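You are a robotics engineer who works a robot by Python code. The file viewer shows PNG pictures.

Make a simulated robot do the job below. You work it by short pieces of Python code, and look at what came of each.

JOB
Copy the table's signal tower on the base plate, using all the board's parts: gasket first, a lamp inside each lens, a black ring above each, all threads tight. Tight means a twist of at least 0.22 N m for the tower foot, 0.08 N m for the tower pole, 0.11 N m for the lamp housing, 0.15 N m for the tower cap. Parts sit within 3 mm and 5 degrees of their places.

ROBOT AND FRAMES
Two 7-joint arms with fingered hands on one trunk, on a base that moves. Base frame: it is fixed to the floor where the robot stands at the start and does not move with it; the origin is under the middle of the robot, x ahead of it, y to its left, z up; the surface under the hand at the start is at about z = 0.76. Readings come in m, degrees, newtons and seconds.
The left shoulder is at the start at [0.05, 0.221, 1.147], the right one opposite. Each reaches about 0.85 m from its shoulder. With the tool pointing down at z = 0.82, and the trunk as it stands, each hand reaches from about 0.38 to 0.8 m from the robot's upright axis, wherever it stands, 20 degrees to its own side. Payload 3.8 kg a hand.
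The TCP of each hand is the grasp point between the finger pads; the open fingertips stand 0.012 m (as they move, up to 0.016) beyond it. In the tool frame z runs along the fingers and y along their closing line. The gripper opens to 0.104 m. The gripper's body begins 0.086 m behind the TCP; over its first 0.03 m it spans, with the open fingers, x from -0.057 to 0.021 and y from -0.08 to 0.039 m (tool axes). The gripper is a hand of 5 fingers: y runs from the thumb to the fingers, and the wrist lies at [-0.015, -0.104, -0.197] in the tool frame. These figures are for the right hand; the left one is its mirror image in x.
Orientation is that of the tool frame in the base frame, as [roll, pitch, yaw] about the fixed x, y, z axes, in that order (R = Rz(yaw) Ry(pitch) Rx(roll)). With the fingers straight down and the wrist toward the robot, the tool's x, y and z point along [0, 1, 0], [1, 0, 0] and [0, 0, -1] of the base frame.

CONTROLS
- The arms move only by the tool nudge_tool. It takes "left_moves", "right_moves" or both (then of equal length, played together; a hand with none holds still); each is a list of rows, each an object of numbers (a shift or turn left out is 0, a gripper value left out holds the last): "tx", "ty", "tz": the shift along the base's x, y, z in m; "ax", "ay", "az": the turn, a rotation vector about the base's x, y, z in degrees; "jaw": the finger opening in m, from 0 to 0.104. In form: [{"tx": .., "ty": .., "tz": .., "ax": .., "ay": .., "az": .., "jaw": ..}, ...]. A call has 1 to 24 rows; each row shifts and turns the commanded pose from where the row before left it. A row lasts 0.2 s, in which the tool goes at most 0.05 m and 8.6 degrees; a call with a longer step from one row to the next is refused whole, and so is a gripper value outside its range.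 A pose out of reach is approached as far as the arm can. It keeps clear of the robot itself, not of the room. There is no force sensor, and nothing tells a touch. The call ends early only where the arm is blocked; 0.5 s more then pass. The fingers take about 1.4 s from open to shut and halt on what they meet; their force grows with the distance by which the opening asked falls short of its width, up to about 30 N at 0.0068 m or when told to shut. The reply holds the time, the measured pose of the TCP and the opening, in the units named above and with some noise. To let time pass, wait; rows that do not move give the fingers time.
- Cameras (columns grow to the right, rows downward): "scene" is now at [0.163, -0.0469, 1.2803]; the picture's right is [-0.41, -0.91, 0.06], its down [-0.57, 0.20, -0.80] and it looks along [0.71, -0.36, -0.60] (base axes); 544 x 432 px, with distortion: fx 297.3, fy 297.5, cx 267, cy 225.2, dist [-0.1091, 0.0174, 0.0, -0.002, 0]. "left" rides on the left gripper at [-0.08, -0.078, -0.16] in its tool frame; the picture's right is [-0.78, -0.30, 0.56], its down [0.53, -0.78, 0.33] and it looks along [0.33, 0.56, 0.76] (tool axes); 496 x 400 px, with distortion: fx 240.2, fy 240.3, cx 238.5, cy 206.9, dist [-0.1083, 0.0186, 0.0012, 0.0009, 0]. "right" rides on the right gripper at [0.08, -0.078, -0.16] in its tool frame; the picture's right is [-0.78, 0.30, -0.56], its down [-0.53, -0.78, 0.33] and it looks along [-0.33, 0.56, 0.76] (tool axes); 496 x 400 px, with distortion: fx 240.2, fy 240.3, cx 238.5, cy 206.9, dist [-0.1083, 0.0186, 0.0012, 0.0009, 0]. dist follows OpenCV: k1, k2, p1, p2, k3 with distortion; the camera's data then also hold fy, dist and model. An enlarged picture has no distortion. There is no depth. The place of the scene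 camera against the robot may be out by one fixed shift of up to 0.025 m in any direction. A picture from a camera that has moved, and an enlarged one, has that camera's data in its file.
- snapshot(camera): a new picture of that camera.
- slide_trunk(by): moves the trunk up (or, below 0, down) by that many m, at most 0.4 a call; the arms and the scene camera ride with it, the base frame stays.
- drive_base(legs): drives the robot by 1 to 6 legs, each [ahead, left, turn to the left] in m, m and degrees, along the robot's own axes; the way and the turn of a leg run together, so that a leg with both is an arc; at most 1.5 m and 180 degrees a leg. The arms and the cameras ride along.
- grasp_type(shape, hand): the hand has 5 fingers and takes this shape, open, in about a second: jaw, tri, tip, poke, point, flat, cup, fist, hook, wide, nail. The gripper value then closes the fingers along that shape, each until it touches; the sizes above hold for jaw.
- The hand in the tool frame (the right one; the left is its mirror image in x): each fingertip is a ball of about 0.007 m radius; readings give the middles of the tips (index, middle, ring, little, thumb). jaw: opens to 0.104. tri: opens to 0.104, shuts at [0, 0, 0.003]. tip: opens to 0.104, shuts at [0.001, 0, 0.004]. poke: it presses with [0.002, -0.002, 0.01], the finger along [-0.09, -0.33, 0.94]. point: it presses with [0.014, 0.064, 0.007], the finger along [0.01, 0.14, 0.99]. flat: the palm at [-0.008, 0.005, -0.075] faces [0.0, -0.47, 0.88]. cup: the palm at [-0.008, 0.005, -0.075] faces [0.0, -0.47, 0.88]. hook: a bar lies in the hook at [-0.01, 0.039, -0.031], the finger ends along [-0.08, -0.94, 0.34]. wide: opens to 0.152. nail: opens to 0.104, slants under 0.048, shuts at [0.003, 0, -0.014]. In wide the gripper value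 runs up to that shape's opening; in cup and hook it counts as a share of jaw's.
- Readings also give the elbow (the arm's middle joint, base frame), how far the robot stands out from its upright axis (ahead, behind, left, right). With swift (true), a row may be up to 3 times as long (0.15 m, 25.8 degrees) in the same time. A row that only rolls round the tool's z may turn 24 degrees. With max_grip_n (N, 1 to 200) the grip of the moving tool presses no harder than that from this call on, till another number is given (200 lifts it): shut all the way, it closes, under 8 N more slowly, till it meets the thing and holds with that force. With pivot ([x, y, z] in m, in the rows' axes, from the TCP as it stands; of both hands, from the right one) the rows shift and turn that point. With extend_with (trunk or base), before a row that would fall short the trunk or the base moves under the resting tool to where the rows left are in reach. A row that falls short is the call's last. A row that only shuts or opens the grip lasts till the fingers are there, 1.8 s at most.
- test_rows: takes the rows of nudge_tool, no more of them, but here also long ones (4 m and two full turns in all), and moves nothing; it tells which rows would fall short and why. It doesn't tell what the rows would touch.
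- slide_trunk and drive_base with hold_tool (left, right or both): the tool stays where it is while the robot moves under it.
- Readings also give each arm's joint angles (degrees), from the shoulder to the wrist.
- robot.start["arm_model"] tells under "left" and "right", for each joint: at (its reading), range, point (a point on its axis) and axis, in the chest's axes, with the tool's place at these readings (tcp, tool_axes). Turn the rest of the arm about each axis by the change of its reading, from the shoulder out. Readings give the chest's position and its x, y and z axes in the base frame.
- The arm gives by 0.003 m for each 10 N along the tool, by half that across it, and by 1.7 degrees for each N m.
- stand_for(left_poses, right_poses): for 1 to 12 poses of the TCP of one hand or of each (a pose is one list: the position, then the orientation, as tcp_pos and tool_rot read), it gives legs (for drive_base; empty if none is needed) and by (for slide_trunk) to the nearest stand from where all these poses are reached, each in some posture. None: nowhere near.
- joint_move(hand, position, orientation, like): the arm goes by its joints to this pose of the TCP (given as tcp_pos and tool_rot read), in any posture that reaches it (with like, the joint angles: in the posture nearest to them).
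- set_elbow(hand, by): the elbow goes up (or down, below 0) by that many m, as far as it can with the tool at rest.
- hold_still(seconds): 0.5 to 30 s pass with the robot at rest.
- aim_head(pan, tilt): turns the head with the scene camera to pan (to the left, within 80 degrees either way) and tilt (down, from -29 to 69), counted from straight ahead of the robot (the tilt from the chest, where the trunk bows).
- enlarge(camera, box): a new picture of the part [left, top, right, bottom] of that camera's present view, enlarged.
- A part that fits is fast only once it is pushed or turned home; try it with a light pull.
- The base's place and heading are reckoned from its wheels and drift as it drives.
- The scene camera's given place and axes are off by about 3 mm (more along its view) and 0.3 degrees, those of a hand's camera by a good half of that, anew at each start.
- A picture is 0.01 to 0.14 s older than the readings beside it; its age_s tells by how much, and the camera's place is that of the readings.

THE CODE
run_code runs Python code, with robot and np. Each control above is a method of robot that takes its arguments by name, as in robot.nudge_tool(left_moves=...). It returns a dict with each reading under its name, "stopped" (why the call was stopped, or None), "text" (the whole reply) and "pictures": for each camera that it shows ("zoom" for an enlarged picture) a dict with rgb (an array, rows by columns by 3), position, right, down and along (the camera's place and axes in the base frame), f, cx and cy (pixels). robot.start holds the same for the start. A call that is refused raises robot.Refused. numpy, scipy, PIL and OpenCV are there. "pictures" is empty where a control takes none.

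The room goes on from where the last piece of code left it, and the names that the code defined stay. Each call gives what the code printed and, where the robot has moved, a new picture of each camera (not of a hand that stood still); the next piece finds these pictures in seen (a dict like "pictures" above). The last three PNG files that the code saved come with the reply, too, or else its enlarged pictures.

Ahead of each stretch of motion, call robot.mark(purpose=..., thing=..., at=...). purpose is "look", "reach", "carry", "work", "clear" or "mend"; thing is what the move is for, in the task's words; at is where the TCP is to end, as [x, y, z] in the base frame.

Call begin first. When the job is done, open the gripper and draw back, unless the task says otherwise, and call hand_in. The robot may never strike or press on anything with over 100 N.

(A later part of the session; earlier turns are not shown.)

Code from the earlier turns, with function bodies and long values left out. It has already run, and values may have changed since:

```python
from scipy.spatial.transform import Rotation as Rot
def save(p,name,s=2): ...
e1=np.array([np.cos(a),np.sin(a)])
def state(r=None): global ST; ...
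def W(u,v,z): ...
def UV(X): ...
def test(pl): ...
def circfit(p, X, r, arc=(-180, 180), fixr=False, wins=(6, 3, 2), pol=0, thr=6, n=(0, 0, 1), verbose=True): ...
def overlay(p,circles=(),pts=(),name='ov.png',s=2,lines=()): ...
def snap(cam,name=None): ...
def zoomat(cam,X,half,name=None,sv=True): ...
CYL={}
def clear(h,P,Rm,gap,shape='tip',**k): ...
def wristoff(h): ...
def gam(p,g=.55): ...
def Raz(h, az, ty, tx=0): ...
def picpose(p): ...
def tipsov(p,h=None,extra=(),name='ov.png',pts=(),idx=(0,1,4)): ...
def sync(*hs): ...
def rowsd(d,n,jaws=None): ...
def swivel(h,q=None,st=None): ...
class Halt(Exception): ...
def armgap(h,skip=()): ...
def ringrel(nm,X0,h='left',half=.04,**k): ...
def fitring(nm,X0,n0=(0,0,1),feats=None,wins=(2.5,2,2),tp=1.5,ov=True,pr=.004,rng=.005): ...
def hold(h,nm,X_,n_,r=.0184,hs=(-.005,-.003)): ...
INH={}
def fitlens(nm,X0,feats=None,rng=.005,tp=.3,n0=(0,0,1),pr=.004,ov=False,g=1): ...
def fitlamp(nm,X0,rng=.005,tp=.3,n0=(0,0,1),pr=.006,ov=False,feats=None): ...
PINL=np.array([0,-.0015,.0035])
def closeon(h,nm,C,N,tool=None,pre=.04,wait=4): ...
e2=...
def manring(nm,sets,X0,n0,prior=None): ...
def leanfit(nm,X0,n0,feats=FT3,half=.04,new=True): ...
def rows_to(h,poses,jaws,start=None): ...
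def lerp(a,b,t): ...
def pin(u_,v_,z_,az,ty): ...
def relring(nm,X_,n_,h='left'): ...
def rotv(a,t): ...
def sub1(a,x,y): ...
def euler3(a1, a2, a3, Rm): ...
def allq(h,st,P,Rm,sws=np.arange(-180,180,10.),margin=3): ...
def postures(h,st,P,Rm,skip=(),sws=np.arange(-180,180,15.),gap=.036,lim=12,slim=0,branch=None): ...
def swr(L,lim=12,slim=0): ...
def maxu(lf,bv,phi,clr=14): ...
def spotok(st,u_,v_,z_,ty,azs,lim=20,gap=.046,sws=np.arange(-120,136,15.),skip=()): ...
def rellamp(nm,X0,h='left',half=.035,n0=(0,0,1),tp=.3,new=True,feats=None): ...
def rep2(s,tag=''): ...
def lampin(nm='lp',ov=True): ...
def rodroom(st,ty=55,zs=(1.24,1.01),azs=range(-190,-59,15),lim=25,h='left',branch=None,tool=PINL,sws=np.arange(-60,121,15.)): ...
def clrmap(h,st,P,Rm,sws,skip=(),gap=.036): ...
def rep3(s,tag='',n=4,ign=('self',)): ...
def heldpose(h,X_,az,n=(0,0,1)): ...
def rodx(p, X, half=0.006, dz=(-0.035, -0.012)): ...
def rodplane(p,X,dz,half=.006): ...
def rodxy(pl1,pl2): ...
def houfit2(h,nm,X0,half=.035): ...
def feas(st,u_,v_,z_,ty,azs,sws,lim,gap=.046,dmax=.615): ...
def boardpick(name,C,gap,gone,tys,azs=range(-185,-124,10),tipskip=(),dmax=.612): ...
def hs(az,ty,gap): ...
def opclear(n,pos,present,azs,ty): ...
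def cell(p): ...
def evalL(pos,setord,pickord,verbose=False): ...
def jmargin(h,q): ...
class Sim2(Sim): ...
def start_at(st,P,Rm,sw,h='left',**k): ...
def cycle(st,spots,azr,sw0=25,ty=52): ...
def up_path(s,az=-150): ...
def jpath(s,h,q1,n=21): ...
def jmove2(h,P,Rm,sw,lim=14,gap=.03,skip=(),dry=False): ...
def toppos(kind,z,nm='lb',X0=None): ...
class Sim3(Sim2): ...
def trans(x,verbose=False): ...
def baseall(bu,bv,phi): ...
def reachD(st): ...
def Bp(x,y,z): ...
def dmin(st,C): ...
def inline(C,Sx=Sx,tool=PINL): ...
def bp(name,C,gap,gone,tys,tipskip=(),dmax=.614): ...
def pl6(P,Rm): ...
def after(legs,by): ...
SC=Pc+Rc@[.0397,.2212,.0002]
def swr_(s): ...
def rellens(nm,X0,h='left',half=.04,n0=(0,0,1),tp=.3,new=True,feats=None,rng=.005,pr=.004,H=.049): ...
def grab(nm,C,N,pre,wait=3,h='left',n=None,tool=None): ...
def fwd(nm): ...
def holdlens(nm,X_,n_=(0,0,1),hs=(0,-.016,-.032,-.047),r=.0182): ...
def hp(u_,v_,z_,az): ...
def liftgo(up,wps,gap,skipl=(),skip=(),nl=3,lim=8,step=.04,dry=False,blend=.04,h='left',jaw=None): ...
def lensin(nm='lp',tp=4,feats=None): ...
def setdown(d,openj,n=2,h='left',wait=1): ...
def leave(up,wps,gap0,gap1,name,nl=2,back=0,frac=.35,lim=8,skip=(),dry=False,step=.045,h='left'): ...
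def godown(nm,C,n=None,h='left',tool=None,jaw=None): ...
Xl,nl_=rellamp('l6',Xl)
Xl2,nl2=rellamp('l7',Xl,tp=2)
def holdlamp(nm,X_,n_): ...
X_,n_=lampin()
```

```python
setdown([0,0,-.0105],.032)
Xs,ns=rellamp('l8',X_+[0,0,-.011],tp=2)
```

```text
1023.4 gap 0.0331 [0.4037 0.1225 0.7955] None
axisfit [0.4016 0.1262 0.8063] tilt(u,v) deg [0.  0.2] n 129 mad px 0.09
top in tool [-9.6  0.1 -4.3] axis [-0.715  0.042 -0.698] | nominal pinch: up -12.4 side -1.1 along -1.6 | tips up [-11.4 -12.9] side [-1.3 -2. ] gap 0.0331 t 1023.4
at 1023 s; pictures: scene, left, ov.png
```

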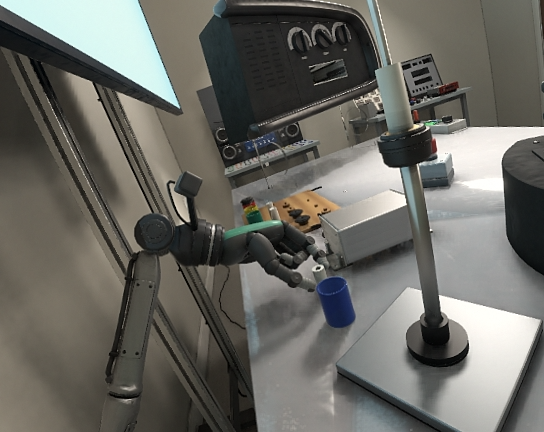

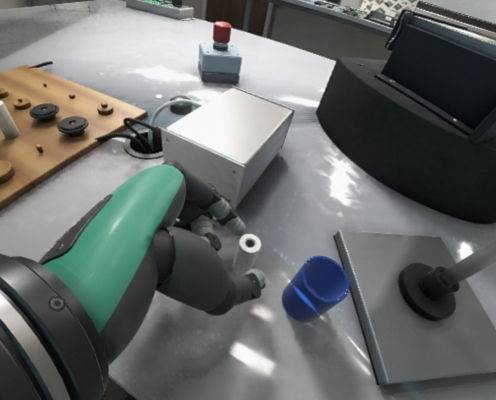

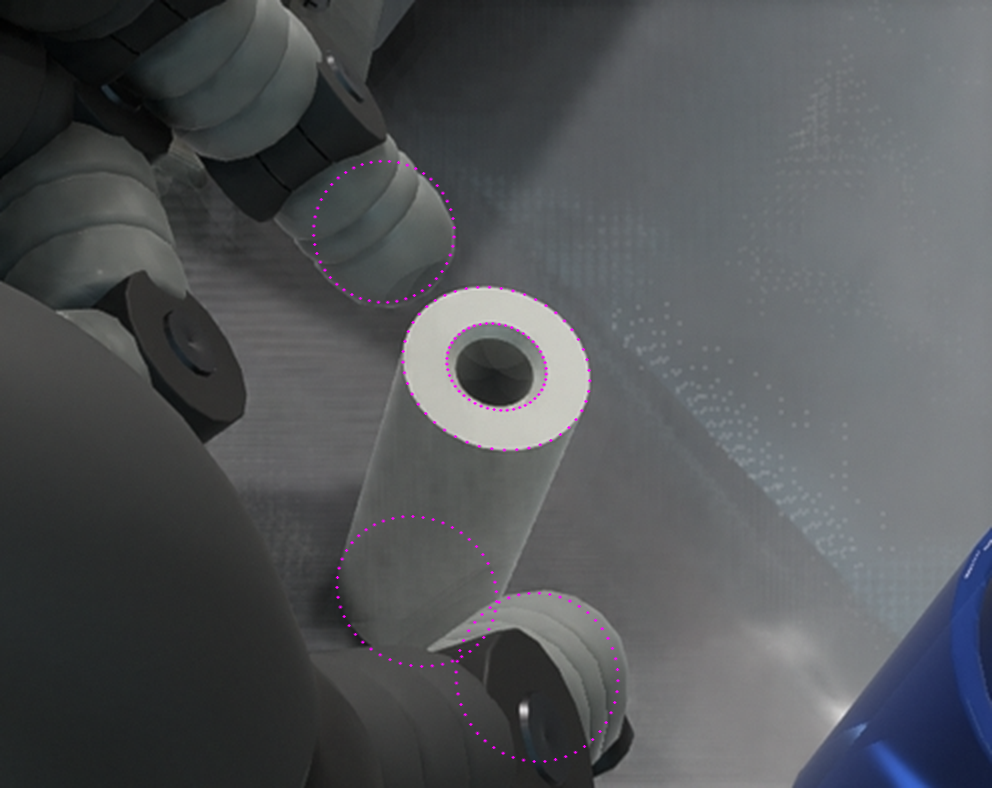

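```python
U=UV(Xs); CYL['lampc']=(U[0],U[1],.0087,.76,.807)
sync('left')
def Dof(P,Rm): return round(float(np.linalg.norm(P+Rm@wristoff('left')-SC)),3)
for ty in (26,30,34,38):
    o=[]
    for az in (-190,-182,-174,-166):
        P,Rm=pin(.6715,.170,.7835,az,ty); c=clear('left',P,Rm,.046,'tip',skip=('ring1','ped1','rpeg1'),tipskip=('board','table'),top=1)[0]; o.append((az,c[0],c[1],c[2],Dof(P,Rm)))
    print('ring1',ty,o); o=[]
    for az in (-190,-182,-174,-166,-158):
        P,Rm=pin(.7295,.0705,.8215,az,ty); c=clear('left',P,Rm,.046,'tip',skip=('green','boss2'),top=1)[0]; o.append((az,c[0],c[1],Dof(P,Rm)))
    print('   green',o)
```

```text
ring1 26 [(-190, 11.0, 'lpeg1', 'ring', 0.626), (-182, 9.1, 'lpeg1', 'ring', 0.614), (-174, 9.0, 'lpeg1', 'ring', 0.604), (-166, 9.4, 'lpeg1', 'ring', 0.597)]
   green [(-190, 16.1, 'lamp2', 0.634), (-182, 18.1, 'yellow', 0.624), (-174, 13.8, 'yellow', 0.618), (-166, 10.0, 'yellow', 0.615), (-158, 6.7, 'yellow', 0.615)]
ring1 30 [(-190, 10.8, 'lpeg1', 'ring', 0.619), (-182, 7.3, 'lpeg1', 'ring', 0.606), (-174, 6.2, 'lpeg1', 'ring', 0.595), (-166, 6.5, 'lpeg1', 'ring', 0.588)]
   green [(-190, 14.6, 'lamp2', 0.625), (-182, 18.4, 'lamp2', 0.615), (-174, 15.5, 'yellow', 0.608), (-166, 11.5, 'yellow', 0.605), (-158, 7.9, 'yellow', 0.605)]
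ring1 34 [(-190, 9.2, 'lpeg1', 'middle', 0.612), (-182, 6.3, 'lpeg1', 'ring', 0.598), (-174, 3.6, 'lpeg1', 'ring', 0.586), (-166, 3.4, 'lpeg1', 'ring', 0.578)]
   green [(-190, 13.5, 'lamp2', 0.617), (-182, 17.1, 'lamp2', 0.606), (-174, 16.9, 'yellow', 0.599), (-166, 12.8, 'yellow', 0.595), (-158, 9.0, 'yellow', 0.596)]
ring1 38 [(-190, 7.8, 'lpeg1', 'middle', 0.605), (-182, 6.0, 'lpeg1', 'ring', 0.59), (-174, 1.6, 'lpeg1', 'ring', 0.578), (-166, 0.5, 'lpeg1', 'ring', 0.569)]
   green [(-190, 12.5, 'lamp2', 0.609), (-182, 16.1, 'lamp2', 0.597), (-174, 18.2, 'yellow', 0.589), (-166, 13.9, 'yellow', 0.585), (-158, 10.1, 'yellow', 0.586)]
at 1023 s; pictures: none, as the robot has not moved
```

```python
robot.mark(purpose='reach',thing='black ring',at=W(.6715,.170,.784).round(3).tolist())
leave(.04,[pin(.47,.10,.86,-115,42),pin(.60,.12,.86,-165,33),pin(.6715,.170,.806,-184,31)],.033,.046,('lampc',),back=.004,frac=.4)
Xr,nr=ringrel('l9',W(.6715,.170,.7894))
```

```text
rows 17 lift [(20.5, 'box', 'index'), (23.2, 'blue', 'tip')] go [(12.7, 'ring1', 'tip'), (22.5, 'ped1', 'tip'), (22.6, 'box', 'tip')] err 0.0001 q [115.  21. -35.  36.   0. -87. 100.] jm 28.0 sw 37.6 
   [0.6709 0.1682 0.8049] q [113.9, 20.2, -33.5, 34.4, -1.3, -86.0, 100.1] gap 0.0453 (36.1, 0.063) [(40.1, 'table', 'elbow'), (74.2, 'blue', 'fore')] 1027.5
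axisfit [0.6726 0.1709 0.7885] tilt(u,v) deg [-0.4 -0.1] n 148 mad px 0.10
ring centre in tool [10.  -2.  19.5] axis [-0.51  -0.005 -0.86 ] | nominal pinch: up 18.8 side 0.5 along 2.0 | tips up [18.2 19.7] gap 0.0453
at 1027 s; pictures: scene, left, ov.png
```

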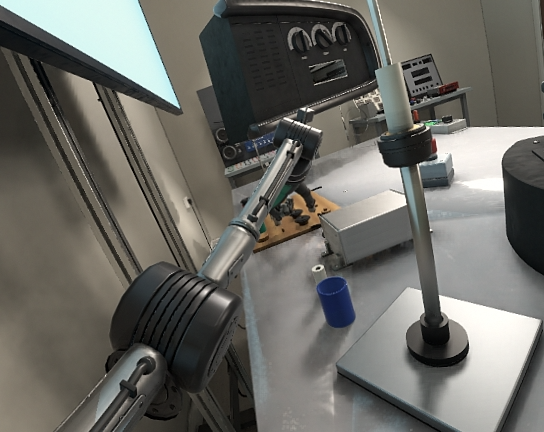

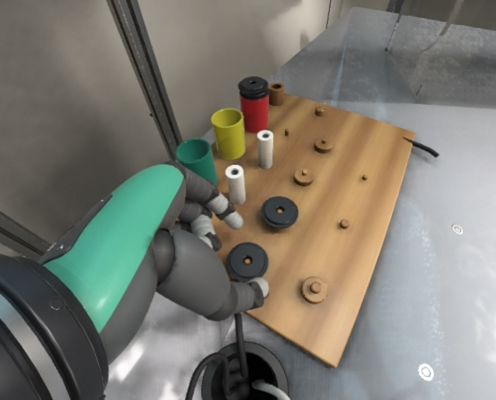

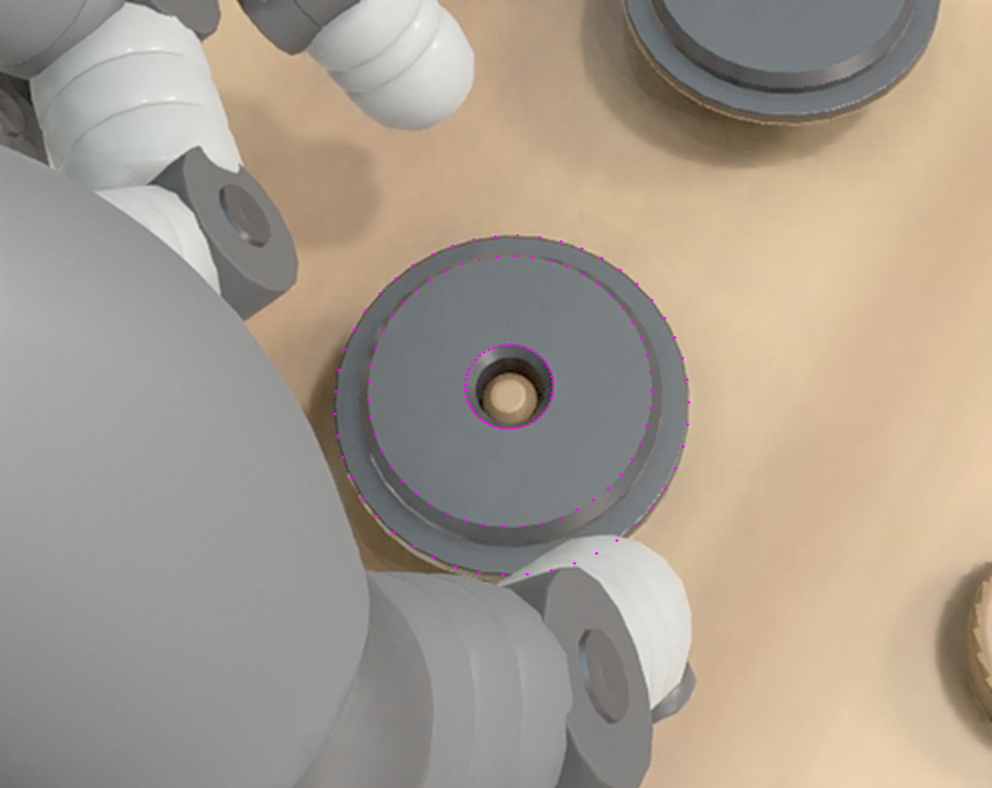

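```python
Cr=Xr+[0,0,-.0041-.0012]
godown('l9',Cr)
zoomat('left',Xr,.04,'l10',sv=False); Xr,nr=fitring('l10',Xr,ov=False); relring('l10',Xr,nr); tipsov(gam('l10'),extra=[(Xr,.01454,nr),(Xr-nr*.003,.01836,nr)],idx=(0,4))
```

```text
shift [ -0.6   0.2 -20. ]
1028.2 None [(26.4, 'table', 'elbow'), (58.2, 'box', 'wr')]
axisfit [0.6723 0.1706 0.7871] tilt(u,v) deg [-0.3  0.2] n 146 mad px 0.09
centre in tool [-0.5 -0.5  3.4] axis [-0.514 -0.007 -0.858] | nominal pinch: up -0.4 side -0.4 along -1.0 | tips up [-1.1  0.5] side [ 0.4 -0.8] gap 0.0453 t 1028.2
at 1028 s; pictures: scene, left, ov.png
```

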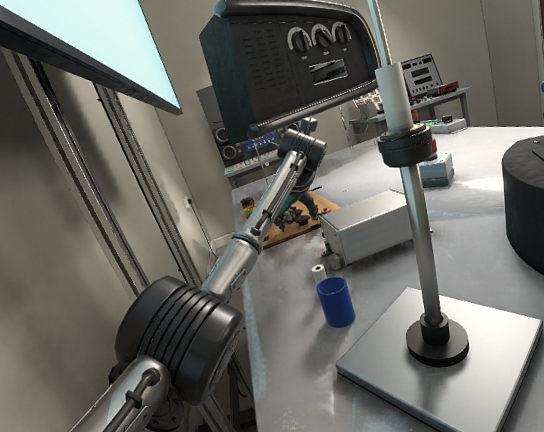

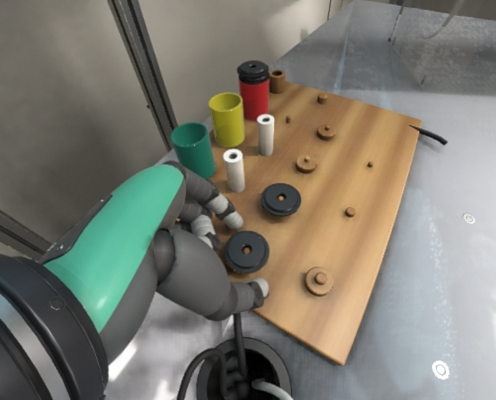

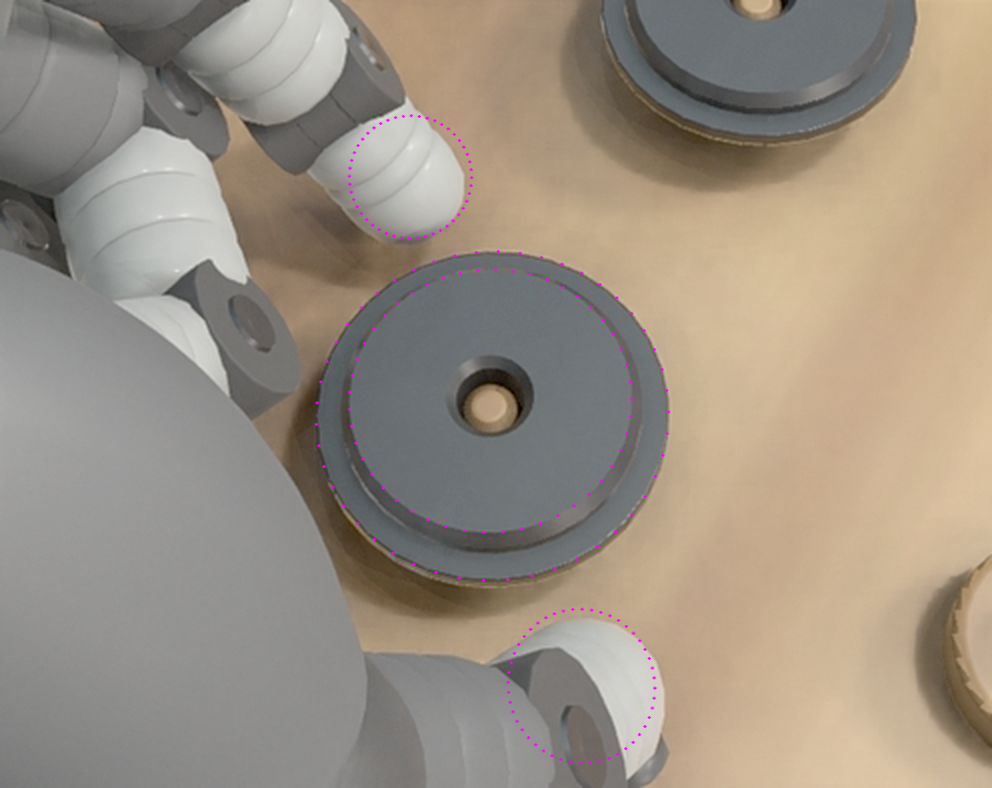

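```python
closeon('left','l10',Xr+[0,0,-.0041-.0015],2,pre=.042,wait=4)
zoomat('left',Xr,.04,'l11',sv=False); Xr2,nr2=fitring('l11',Xr,ov=False,tp=5); relring('l11',Xr2,nr2); tipsov(gam('l11'),extra=[(Xr2,.01454,nr2),(Xr2-nr2*.003,.01836,nr2)],idx=(0,4))
```

```text
shift [ 1.  -0.  -1.1]
1029.9 0.0323 [[-0.0004, 0.0238, 0.004], [0.0, -0.0243, 0.0028], [0.008, -0.004, -0.0502]] None
axisfit [0.6721 0.1702 0.7877] tilt(u,v) deg [-0.4 -0.1] n 148 mad px 0.10
centre in tool [-0.3 -1.3  2.8] axis [-0.509 -0.005 -0.861] | nominal pinch: up -0.7 side 0.1 along -0.2 | tips up [-1.1 -0. ] side [ 0.7 -0.3] gap 0.0323 t 1029.9
at 1030 s; pictures: scene, left, ov.png
```

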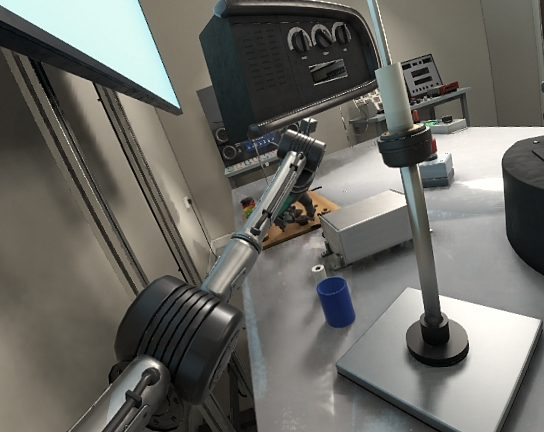

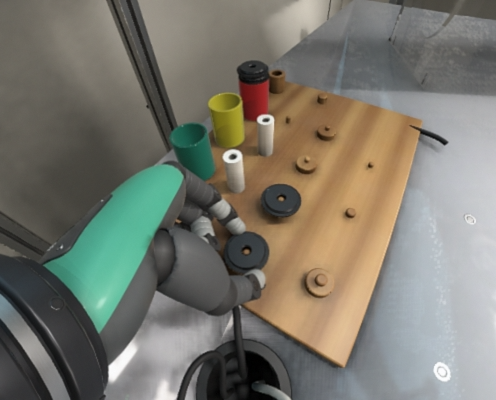

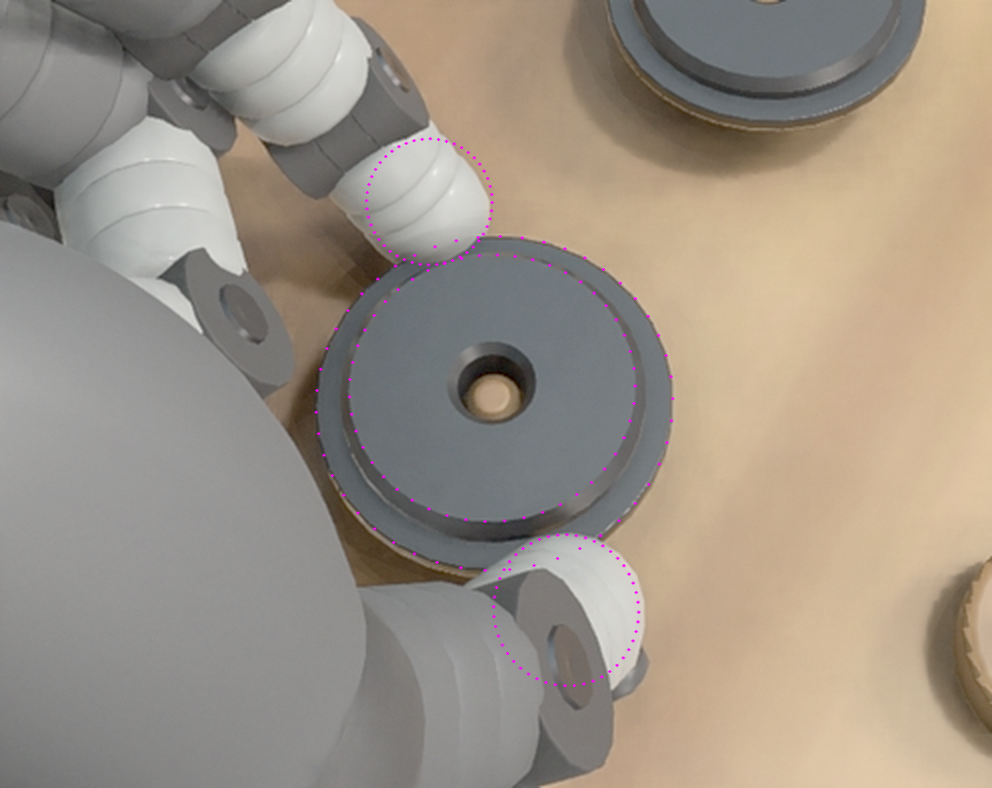

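```python
def ringin(nm='lp',tp=8,X0=None,n0=None):
    P_,R_=picpose(snap('left')); X0=P_+R_@INH['left'][0] if X0 is None else X0; n0=R_@INH['left'][1] if n0 is None else n0
    zoomat('left',X0,.04,nm,sv=False); X_,n_=fitring(nm,X0,n0=n0,ov=False,tp=tp); relring(nm,X_,n_); tipsov(gam(nm),extra=[(X_,.01454,n_),(X_-n_*.003,.01836,n_),(X_,.00452,n_)],idx=(0,4))
    P_,R_=picpose(nm); INH['left']=(R_.T@(X_-P_),R_.T@n_); return X_,n_
hold('left','l11',Xr2,nr2,hs=(-.003,-.005)); del CYL['ring1']
robot.mark(purpose='carry',thing='black ring',at=W(.7295,.0705,.8215).round(3).tolist())
state(robot.nudge_tool(left_moves=rowsd(np.array([0,0,.005]),1)))
X_,n_=ringin()
```

```text
axisfit [0.6716 0.1688 0.7922] tilt(u,v) deg [-2.7 -1.4] n 147 mad px 0.13
centre in tool [-0.4 -1.6  3.1] axis [-0.47  -0.011 -0.882] | nominal pinch: up -0.6 side -0.2 along 0.1 | tips up [-0.9  0.3] side [-0.6 -0.5] gap 0.0317 t 1030.5
at 1030 s; pictures: scene, left, ov.png
```

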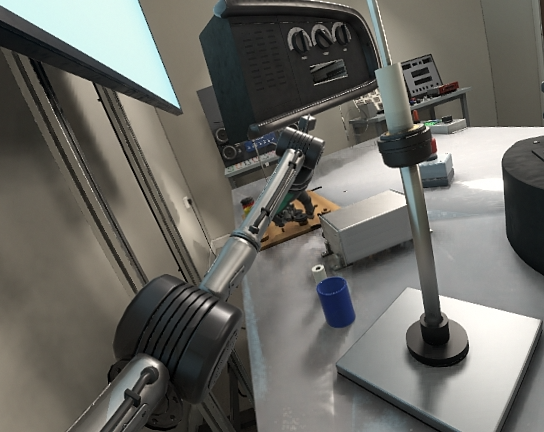

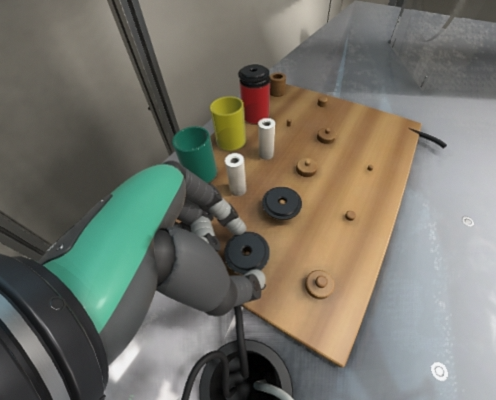

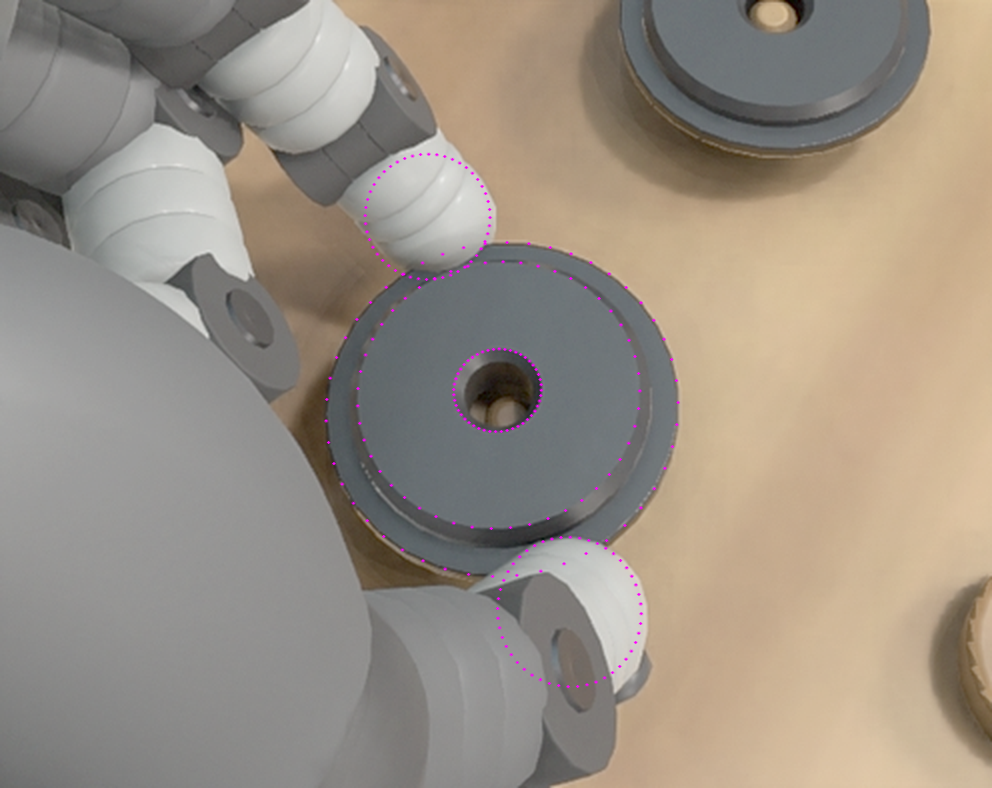

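```python
hold('left','lp',X_,n_,hs=(-.003,-.005))
e=hp(.7295,.0705,.838,-172); print(Dof(*e))
liftgo(.014,[hp(.675,.135,.835,-178),e],.033,skipl=('rpeg1','ped1','board'),nl=2,step=.03,lim=6,blend=.03)
X_,n_=ringin()
```

```text
0.615
rows 8 lift [(11.6, 'lpeg1', 'ring'), (20.3, 'table', 'tip')] go [(0.9, 'green', 'tip'), (14.4, 'lamp2', 'held'), (18.7, 'yellow', 'tip')] err 0.0002 q [119.  31. -28.  30.   9. -76.  72.] jm 39.0 sw 29.3 
Traceback (most recent call last):
  File "code547", line 4, in <module>
    liftgo(.014,[hp(.675,.135,.835,-178),e],.033,skipl=('rpeg1','ped1','board'),nl=2,step=.03,lim=6,blend=.03)
    ~~~~~~^^^^^^^^^^^^^^^^^^^^^^^^^^^^^^^^^^^^^^^^^^^^^^^^^^^^^^^^^^^^^^^^^^^^^^^^^^^^^^^^^^^^^^^^^^^^^^^^^^^^
  File "code535", line 8, in liftgo
    if L[0][0]<lim or not t.startswith('every'): raise Halt('not run')
                                                 ^^^^^^^^^^^^^^^^^^^^^
Halt: not run
at 1030 s; pictures: scene
```

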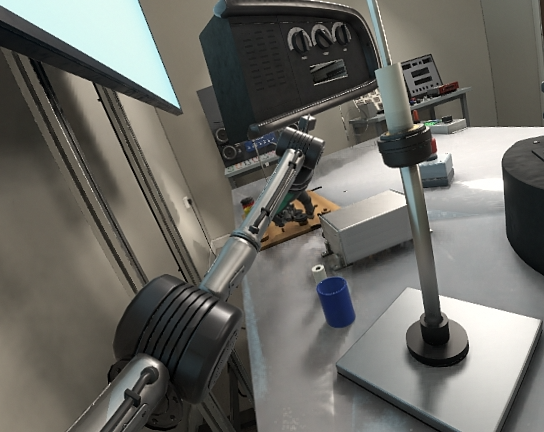

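```python
e=hp(.7295,.0705,.838,-171); m=hp(.722,.078,.848,-172); print(Dof(*e),Dof(*m))
liftgo(.014,[hp(.672,.14,.845,-178),m,e],.033,skipl=('rpeg1','ped1','board'),nl=2,step=.03,lim=4,blend=.02)
X_,n_=ringin()
```

```text
0.615 0.613
rows 9 lift [(11.6, 'lpeg1', 'ring'), (20.3, 'table', 'tip')] go [(2.9, 'green', 'tip'), (18.2, 'yellow', 'tip'), (22.9, 'rpeg1', 'tip')] err 0.0001 q [119.  32. -27.  30.   9. -76.  71.] jm 39.0 sw 29.0 
Traceback (most recent call last):
  File "code548", line 3, in <module>
    liftgo(.014,[hp(.672,.14,.845,-178),m,e],.033,skipl=('rpeg1','ped1','board'),nl=2,step=.03,lim=4,blend=.02)
    ~~~~~~^^^^^^^^^^^^^^^^^^^^^^^^^^^^^^^^^^^^^^^^^^^^^^^^^^^^^^^^^^^^^^^^^^^^^^^^^^^^^^^^^^^^^^^^^^^^^^^^^^^^^
  File "code535", line 8, in liftgo
    if L[0][0]<lim or not t.startswith('every'): raise Halt('not run')
                                                 ^^^^^^^^^^^^^^^^^^^^^
Halt: not run
at 1030 s; pictures: scene
```

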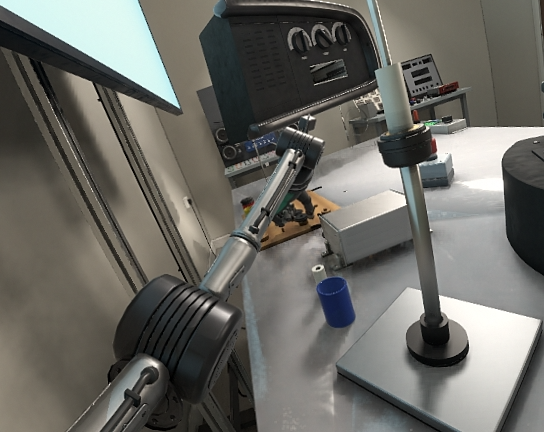

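```python
liftgo(.014,[hp(.672,.14,.845,-178),m,e],.033,skipl=('rpeg1','ped1','board'),nl=2,step=.03,lim=2,blend=.02)
X_,n_=ringin(); save(gam('lp'),'a.png')
```

```text
rows 9 lift [(11.6, 'lpeg1', 'ring'), (20.3, 'table', 'tip')] go [(2.9, 'green', 'tip'), (18.2, 'yellow', 'tip'), (22.9, 'rpeg1', 'tip')] err 0.0001 q [119.  32. -27.  30.   9. -76.  71.] jm 39.0 sw 29.0 
   [0.7283 0.0688 0.839 ] q [118.4, 31.4, -25.9, 30.0, 7.9, -75.8, 71.1] gap 0.0317 (27.8, 0.051) [(86.3, 'table', 'elbow'), (96.1, 'postA', 'fore')] 1032.8
axisfit [0.7296 0.0705 0.842 ] tilt(u,v) deg [1.6 2.1] n 144 mad px 0.10
centre in tool [-0.4 -1.7  2.8] axis [-0.51  -0.011 -0.86 ] | nominal pinch: up -0.8 side -0.0 along 0.2 | tips up [-1.1  0. ] side [-0.4 -0.4] gap 0.0317 t 1032.8
at 1033 s; pictures: scene, left, ov.png, a.png
```

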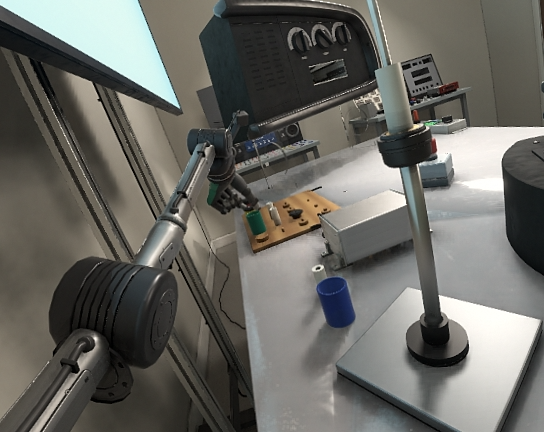

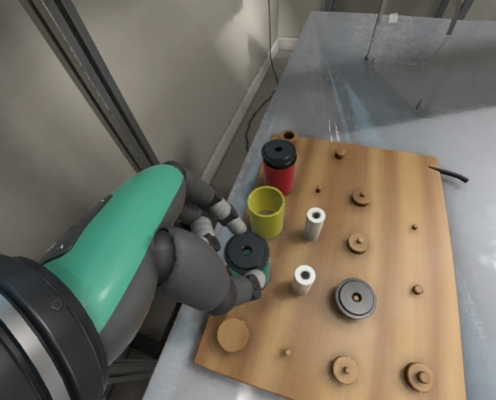

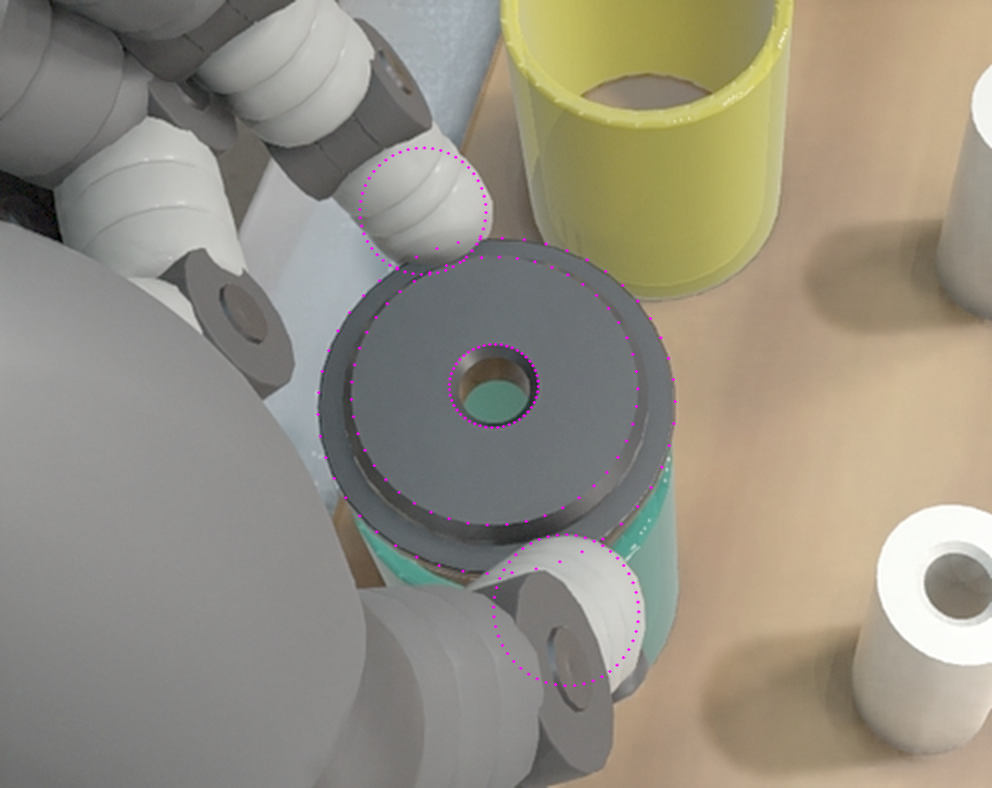

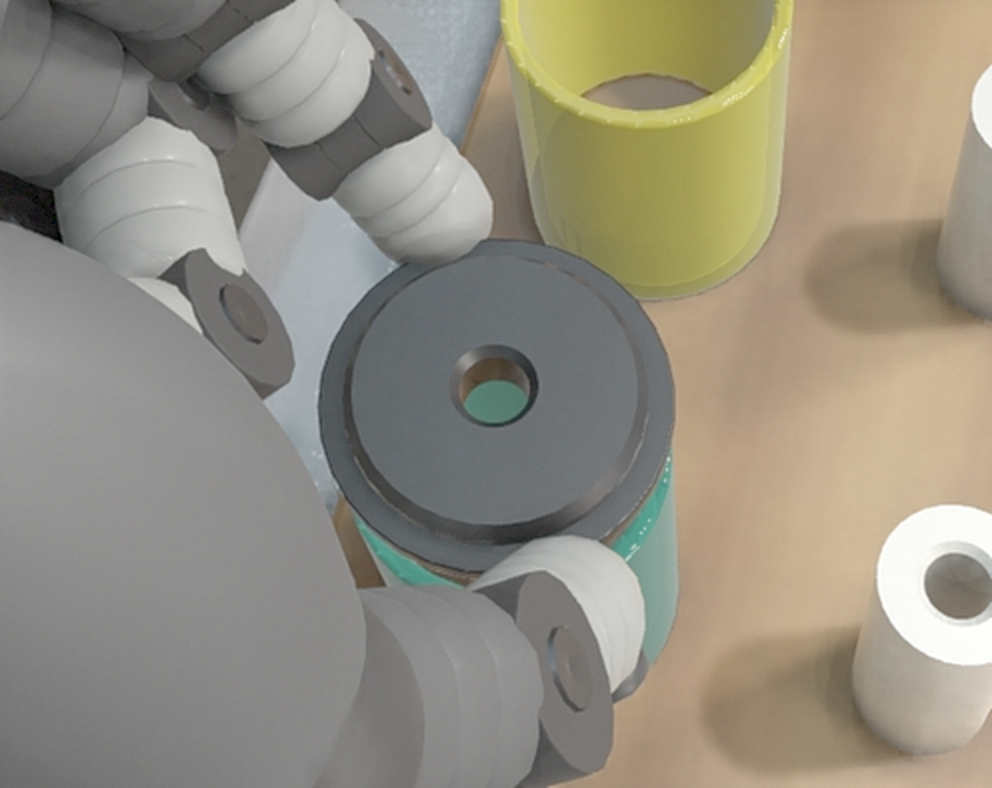

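```python
zoomat('left',W(.76,.085,.82),.06,'l12',sv=False)
Xy,_=fitlens('l12',W(.7895,.0705,.8215)); Xl,_=fitlamp('l12',W(.7305,.121,.8165)); Xl3,_=fitlamp('l12',W(.7905,.121,.8165))
Xr,nr=fitring('l12',X_,n0=n_,ov=False,tp=5)
Xg=W(*(UV(Xy)+[-.06,0,0]))
pg=gam('l12'); Xg2,_=circfit(pg,Xg,.0182,arc=[(-75,-35),(35,75)],fixr=True,wins=(3,2,2),thr=4)
overlay(pg,circles=[(Xg,.0182),(Xy,.0182),(Xr,.01454,nr)])
print('ring spigot',UV(Xr-nr*.0082),'green',UV(Xg),UV(Xg2))
```

```text
axisfit [0.791  0.0689 0.8229] tilt(u,v) deg [ 0.2 -0.2] n 118 mad px 0.22
axisfit [0.7309 0.1195 0.818 ] tilt(u,v) deg [-0.  0.] n 127 mad px 0.08
axisfit [0.7906 0.1184 0.8179] tilt(u,v) deg [ 0.1 -0. ] n 131 mad px 0.12
axisfit [0.7297 0.0705 0.8418] tilt(u,v) deg [1.5 2.2] n 143 mad px 0.09
circle [0.7302 0.0691 0.8229] dia 36.40 n 12 mad 0.12
ring spigot [0.7295 0.0701 0.8336] green [0.731  0.0689 0.8229] [0.7302 0.0691 0.8229]
at 1033 s; pictures: ov.png
```

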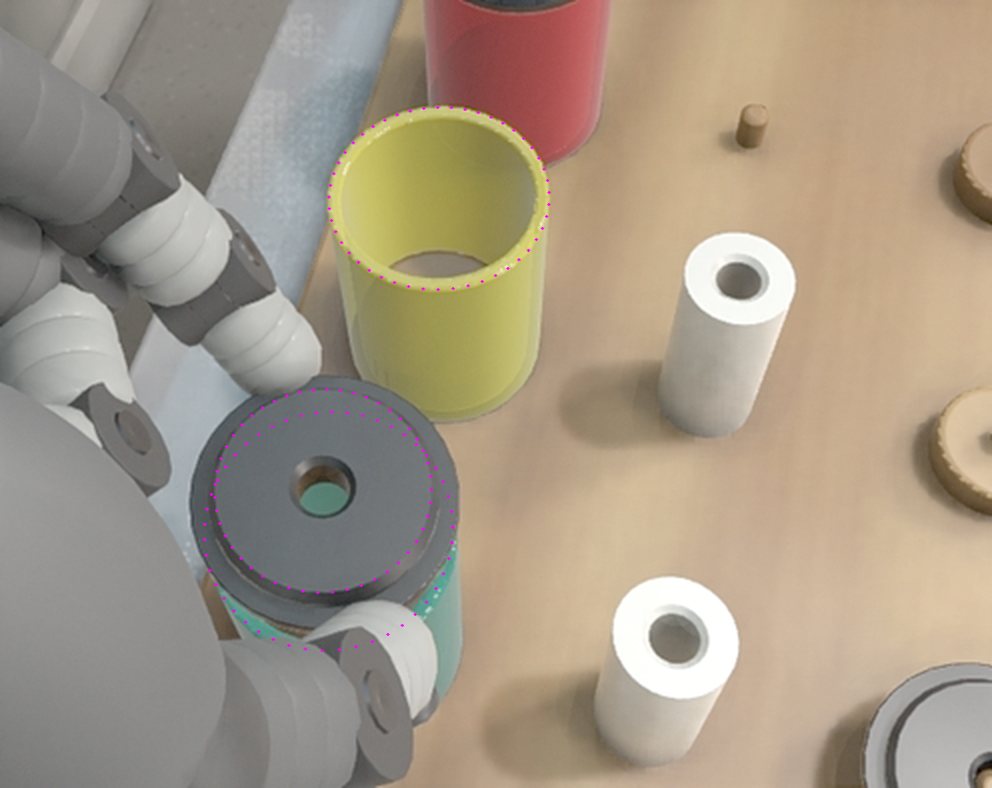

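```python
def azof(Rm,h='left'): 
    w=Rm@wristoff(h); return float(np.degrees(np.arctan2(w[:2]@e2,w[:2]@e1)))
def moveheld(nm,X_,n_,Xt,nt=(0,0,1),n=2,h='left',extra=[],gain=1):
    P_,R_=picpose(nm); w=np.cross(n_,nt); s_=np.linalg.norm(w); Rr=Rot.from_rotvec(w/max(s_,1e-9)*np.arcsin(s_)*gain).as_matrix(); P1=np.array(Xt)+Rr@(P_-X_); R1=Rr@R_
    rows=rows_to(h,[lerp((P_,R_),(P1,R1),(i+1)/n) for i in range(n)],[None]*n,start=(P_,R_))+extra
    r=robot.nudge_tool(**{h+'_moves':rows}); state(r); print(r['time'],'gap',r[h+'_finger_gap'],r['stopped']); return r
Xg=W(.7304,.0693,.8229)
moveheld('l12',Xr,nr,Xg+[0,0,.0052+.0045])
X_,n_=ringin(); zoomat('left',W(.76,.085,.82),.06,'l13',sv=False); Xy2,_=fitlens('l13',Xy); Xl2,_=fitlamp('l13',Xl); Xr,nr=fitring('l13',X_,n0=n_,ov=False,tp=5); Xg_=Xg+(Xy2-Xy+Xl2-Xl)/2; print('green',UV(Xg_),'ring-green',((UV(Xr-nr*.0052)-UV(Xg_))*1000).round(1))
```

```text
1033.6 gap 0.0317 None
axisfit [0.731  0.0705 0.8288] tilt(u,v) deg [0.1 0.2] n 148 mad px 0.10
centre in tool [-0.4 -1.7  2.8] axis [-0.512 -0.01  -0.859] | nominal pinch: up -0.8 side 0.0 along 0.2 | tips up [-1.1 -0. ] side [-0.4 -0.3] gap 0.0317 t 1033.6
axisfit [0.7909 0.0689 0.8196] tilt(u,v) deg [ 0.1 -0.2] n 119 mad px 0.23
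axisfit [0.7307 0.1195 0.8149] tilt(u,v) deg [ 0. -0.] n 123 mad px 0.05
axisfit [0.7311 0.0704 0.8287] tilt(u,v) deg [-0.2  0.3] n 145 mad px 0.10
green [0.7302 0.0693 0.8197] ring-green [0.9 1.  3.8]
at 1034 s; pictures: scene, left, ov.png
```

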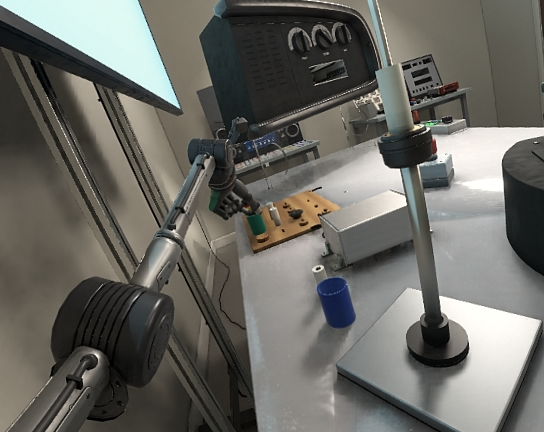

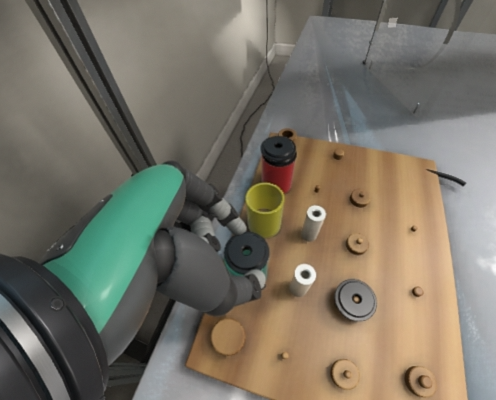

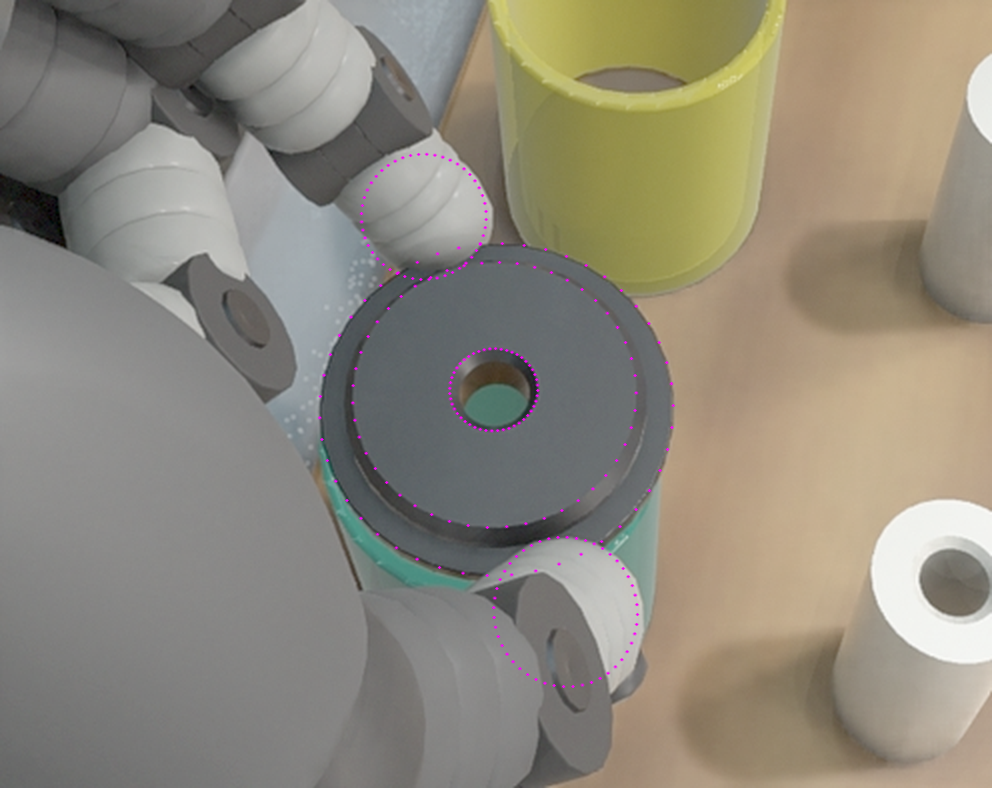

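```python
d=Xg_-(Xr-nr*.0052)+[0,0,.0003]; print(d)
setdown(d,.047,n=1)
zoomat('left',W(.76,.085,.82),.06,'l14',sv=False); Xy3,_=fitlens('l14',Xy2); Xl3_,_=fitlamp('l14',Xl2); Xr,nr=fitring('l14',Xg_+[0,0,.0052],tp=5); Xg_=Xg+(Xy3-Xy+Xl3_-Xl)/2; print('green',UV(Xg_),'ring-green',((UV(Xr-nr*.0052)-UV(Xg_))*1000).round(1))
```

```text
[-0.0002  0.0013 -0.0035]
1035.3 gap 0.0462 [0.7278 0.0683 0.8248] None
axisfit [0.7907 0.0684 0.8208] tilt(u,v) deg [ 0.2 -0.3] n 119 mad px 0.24
axisfit [0.7307 0.1191 0.8162] tilt(u,v) deg [0. 0.] n 122 mad px 0.06
axisfit [0.7293 0.0701 0.8268] tilt(u,v) deg [-0.5  0. ] n 148 mad px 0.09
green [0.7301 0.0689 0.821 ] ring-green [-0.8  1.2  0.6]
at 1035 s; pictures: scene, left, ov.png
```

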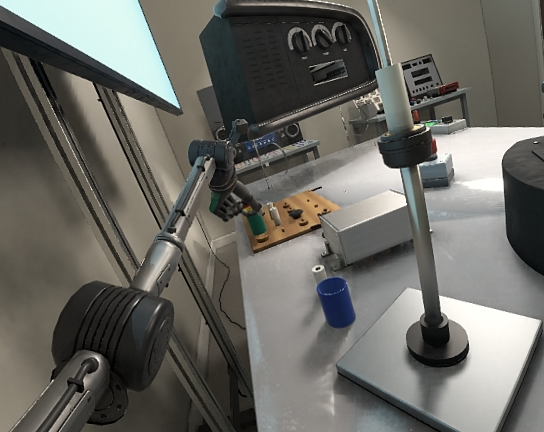

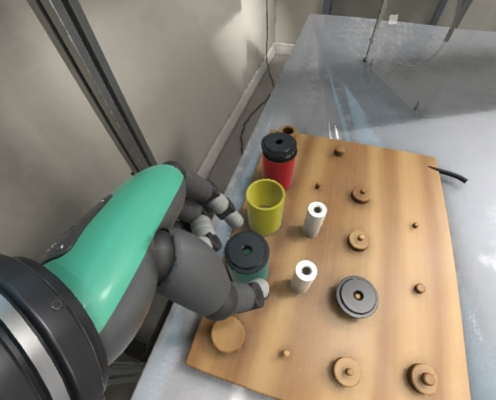

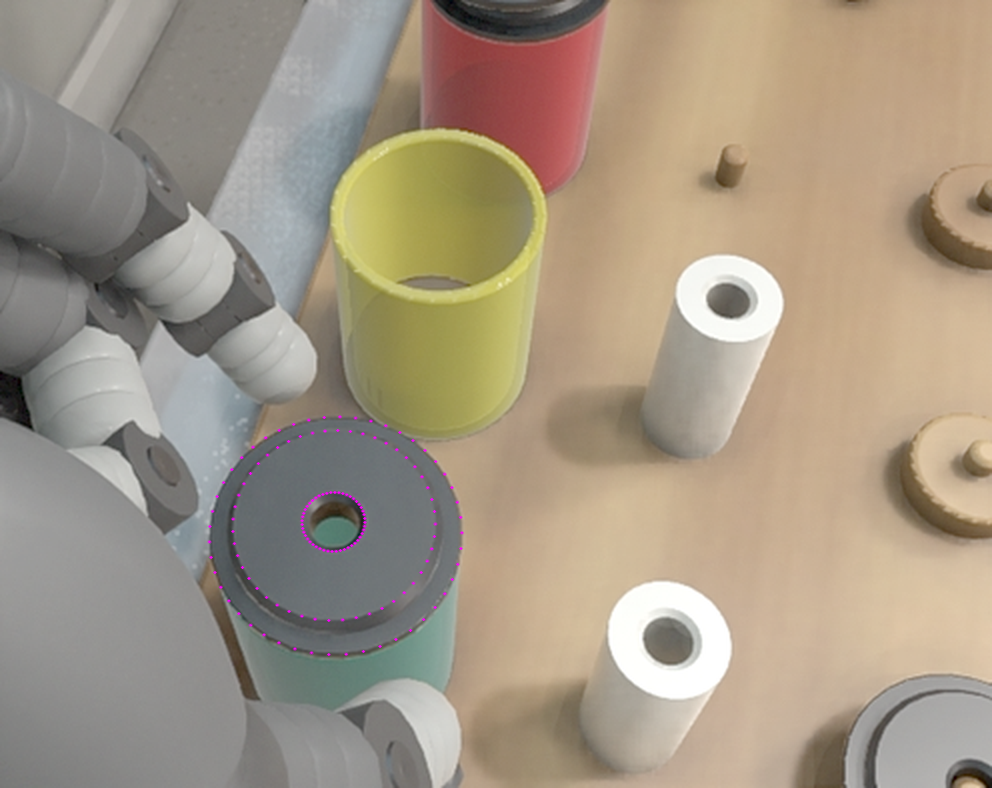

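```python
def regrip(nm,Xtop,depth,az,ty,n=4,low_from=2,side=-.001):
    P_,R_=picpose(nm); R1=Raz('left',az,ty); f=R1[:,2].copy(); f[2]=0; f/=np.linalg.norm(f); C0=P_+R_@PINL; C1=np.array(Xtop)+[0,0,-depth]+side*f; poses=[]
    for i in range(1,n+1):
        Rm=lerp((P_,R_),(P_,R1),min(1,i/(n-.5)))[1]; t=max(0,(i-low_from)/(n-low_from)); C=np.r_[C0[:2]+(C1[:2]-C0[:2])*min(1,i/2),C0[2]+(C1[2]-C0[2])*t]; poses.append((C-Rm@PINL,Rm))
    rows=rows_to('left',poses,[None]*n,start=(P_,R_)); t=test({'left_moves':rows}); print(t[:60])
    if not t.startswith('every'): raise Halt(t)
    r=robot.nudge_tool(left_moves=rows); state(r); print(r['time'],r['stopped'],swivel('left'),armgap('left')); return r
def relstack(nm,X0,tp=1.5,n0=(0,0,1)):
    zoomat('left',X0,.04,nm,sv=False); X_,n_=fitring(nm,X0,n0=n0,ov=False,tp=tp); relring(nm,X_,n_); tipsov(gam(nm),extra=[(X_,.01454,n_),(X_-n_*.003,.01836,n_),(X_,.00452,n_),(X_-n_*.0542,.0182,n_)],idx=(0,4)); return X_,n_
robot.mark(purpose='reach',thing='green lens',at=W(.7295,.07,.81).round(3).tolist())
regrip('l14',Xr,.0162,-170,55)
Xr,nr=relstack('l15',Xr)
```

```text
every row is in reach
left fingertips at the last pose, as n
1036.5 None (39.2, 0.148) [(69.1, 'table', 'fore'), (78.4, 'postA', 'fore')]
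axisfit [0.7287 0.0705 0.8254] tilt(u,v) deg [0.1 0.1] n 142 mad px 0.12
centre in tool [-9.6 -1.5 -3.7] axis [-0.821 -0.006 -0.571] | nominal pinch: up -12.0 side 0.5 along 0.0 | tips up [-12.3 -11.4] side [0.6 0.8] gap 0.0466 t 1036.5
at 1037 s; pictures: scene, left, ov.png
```

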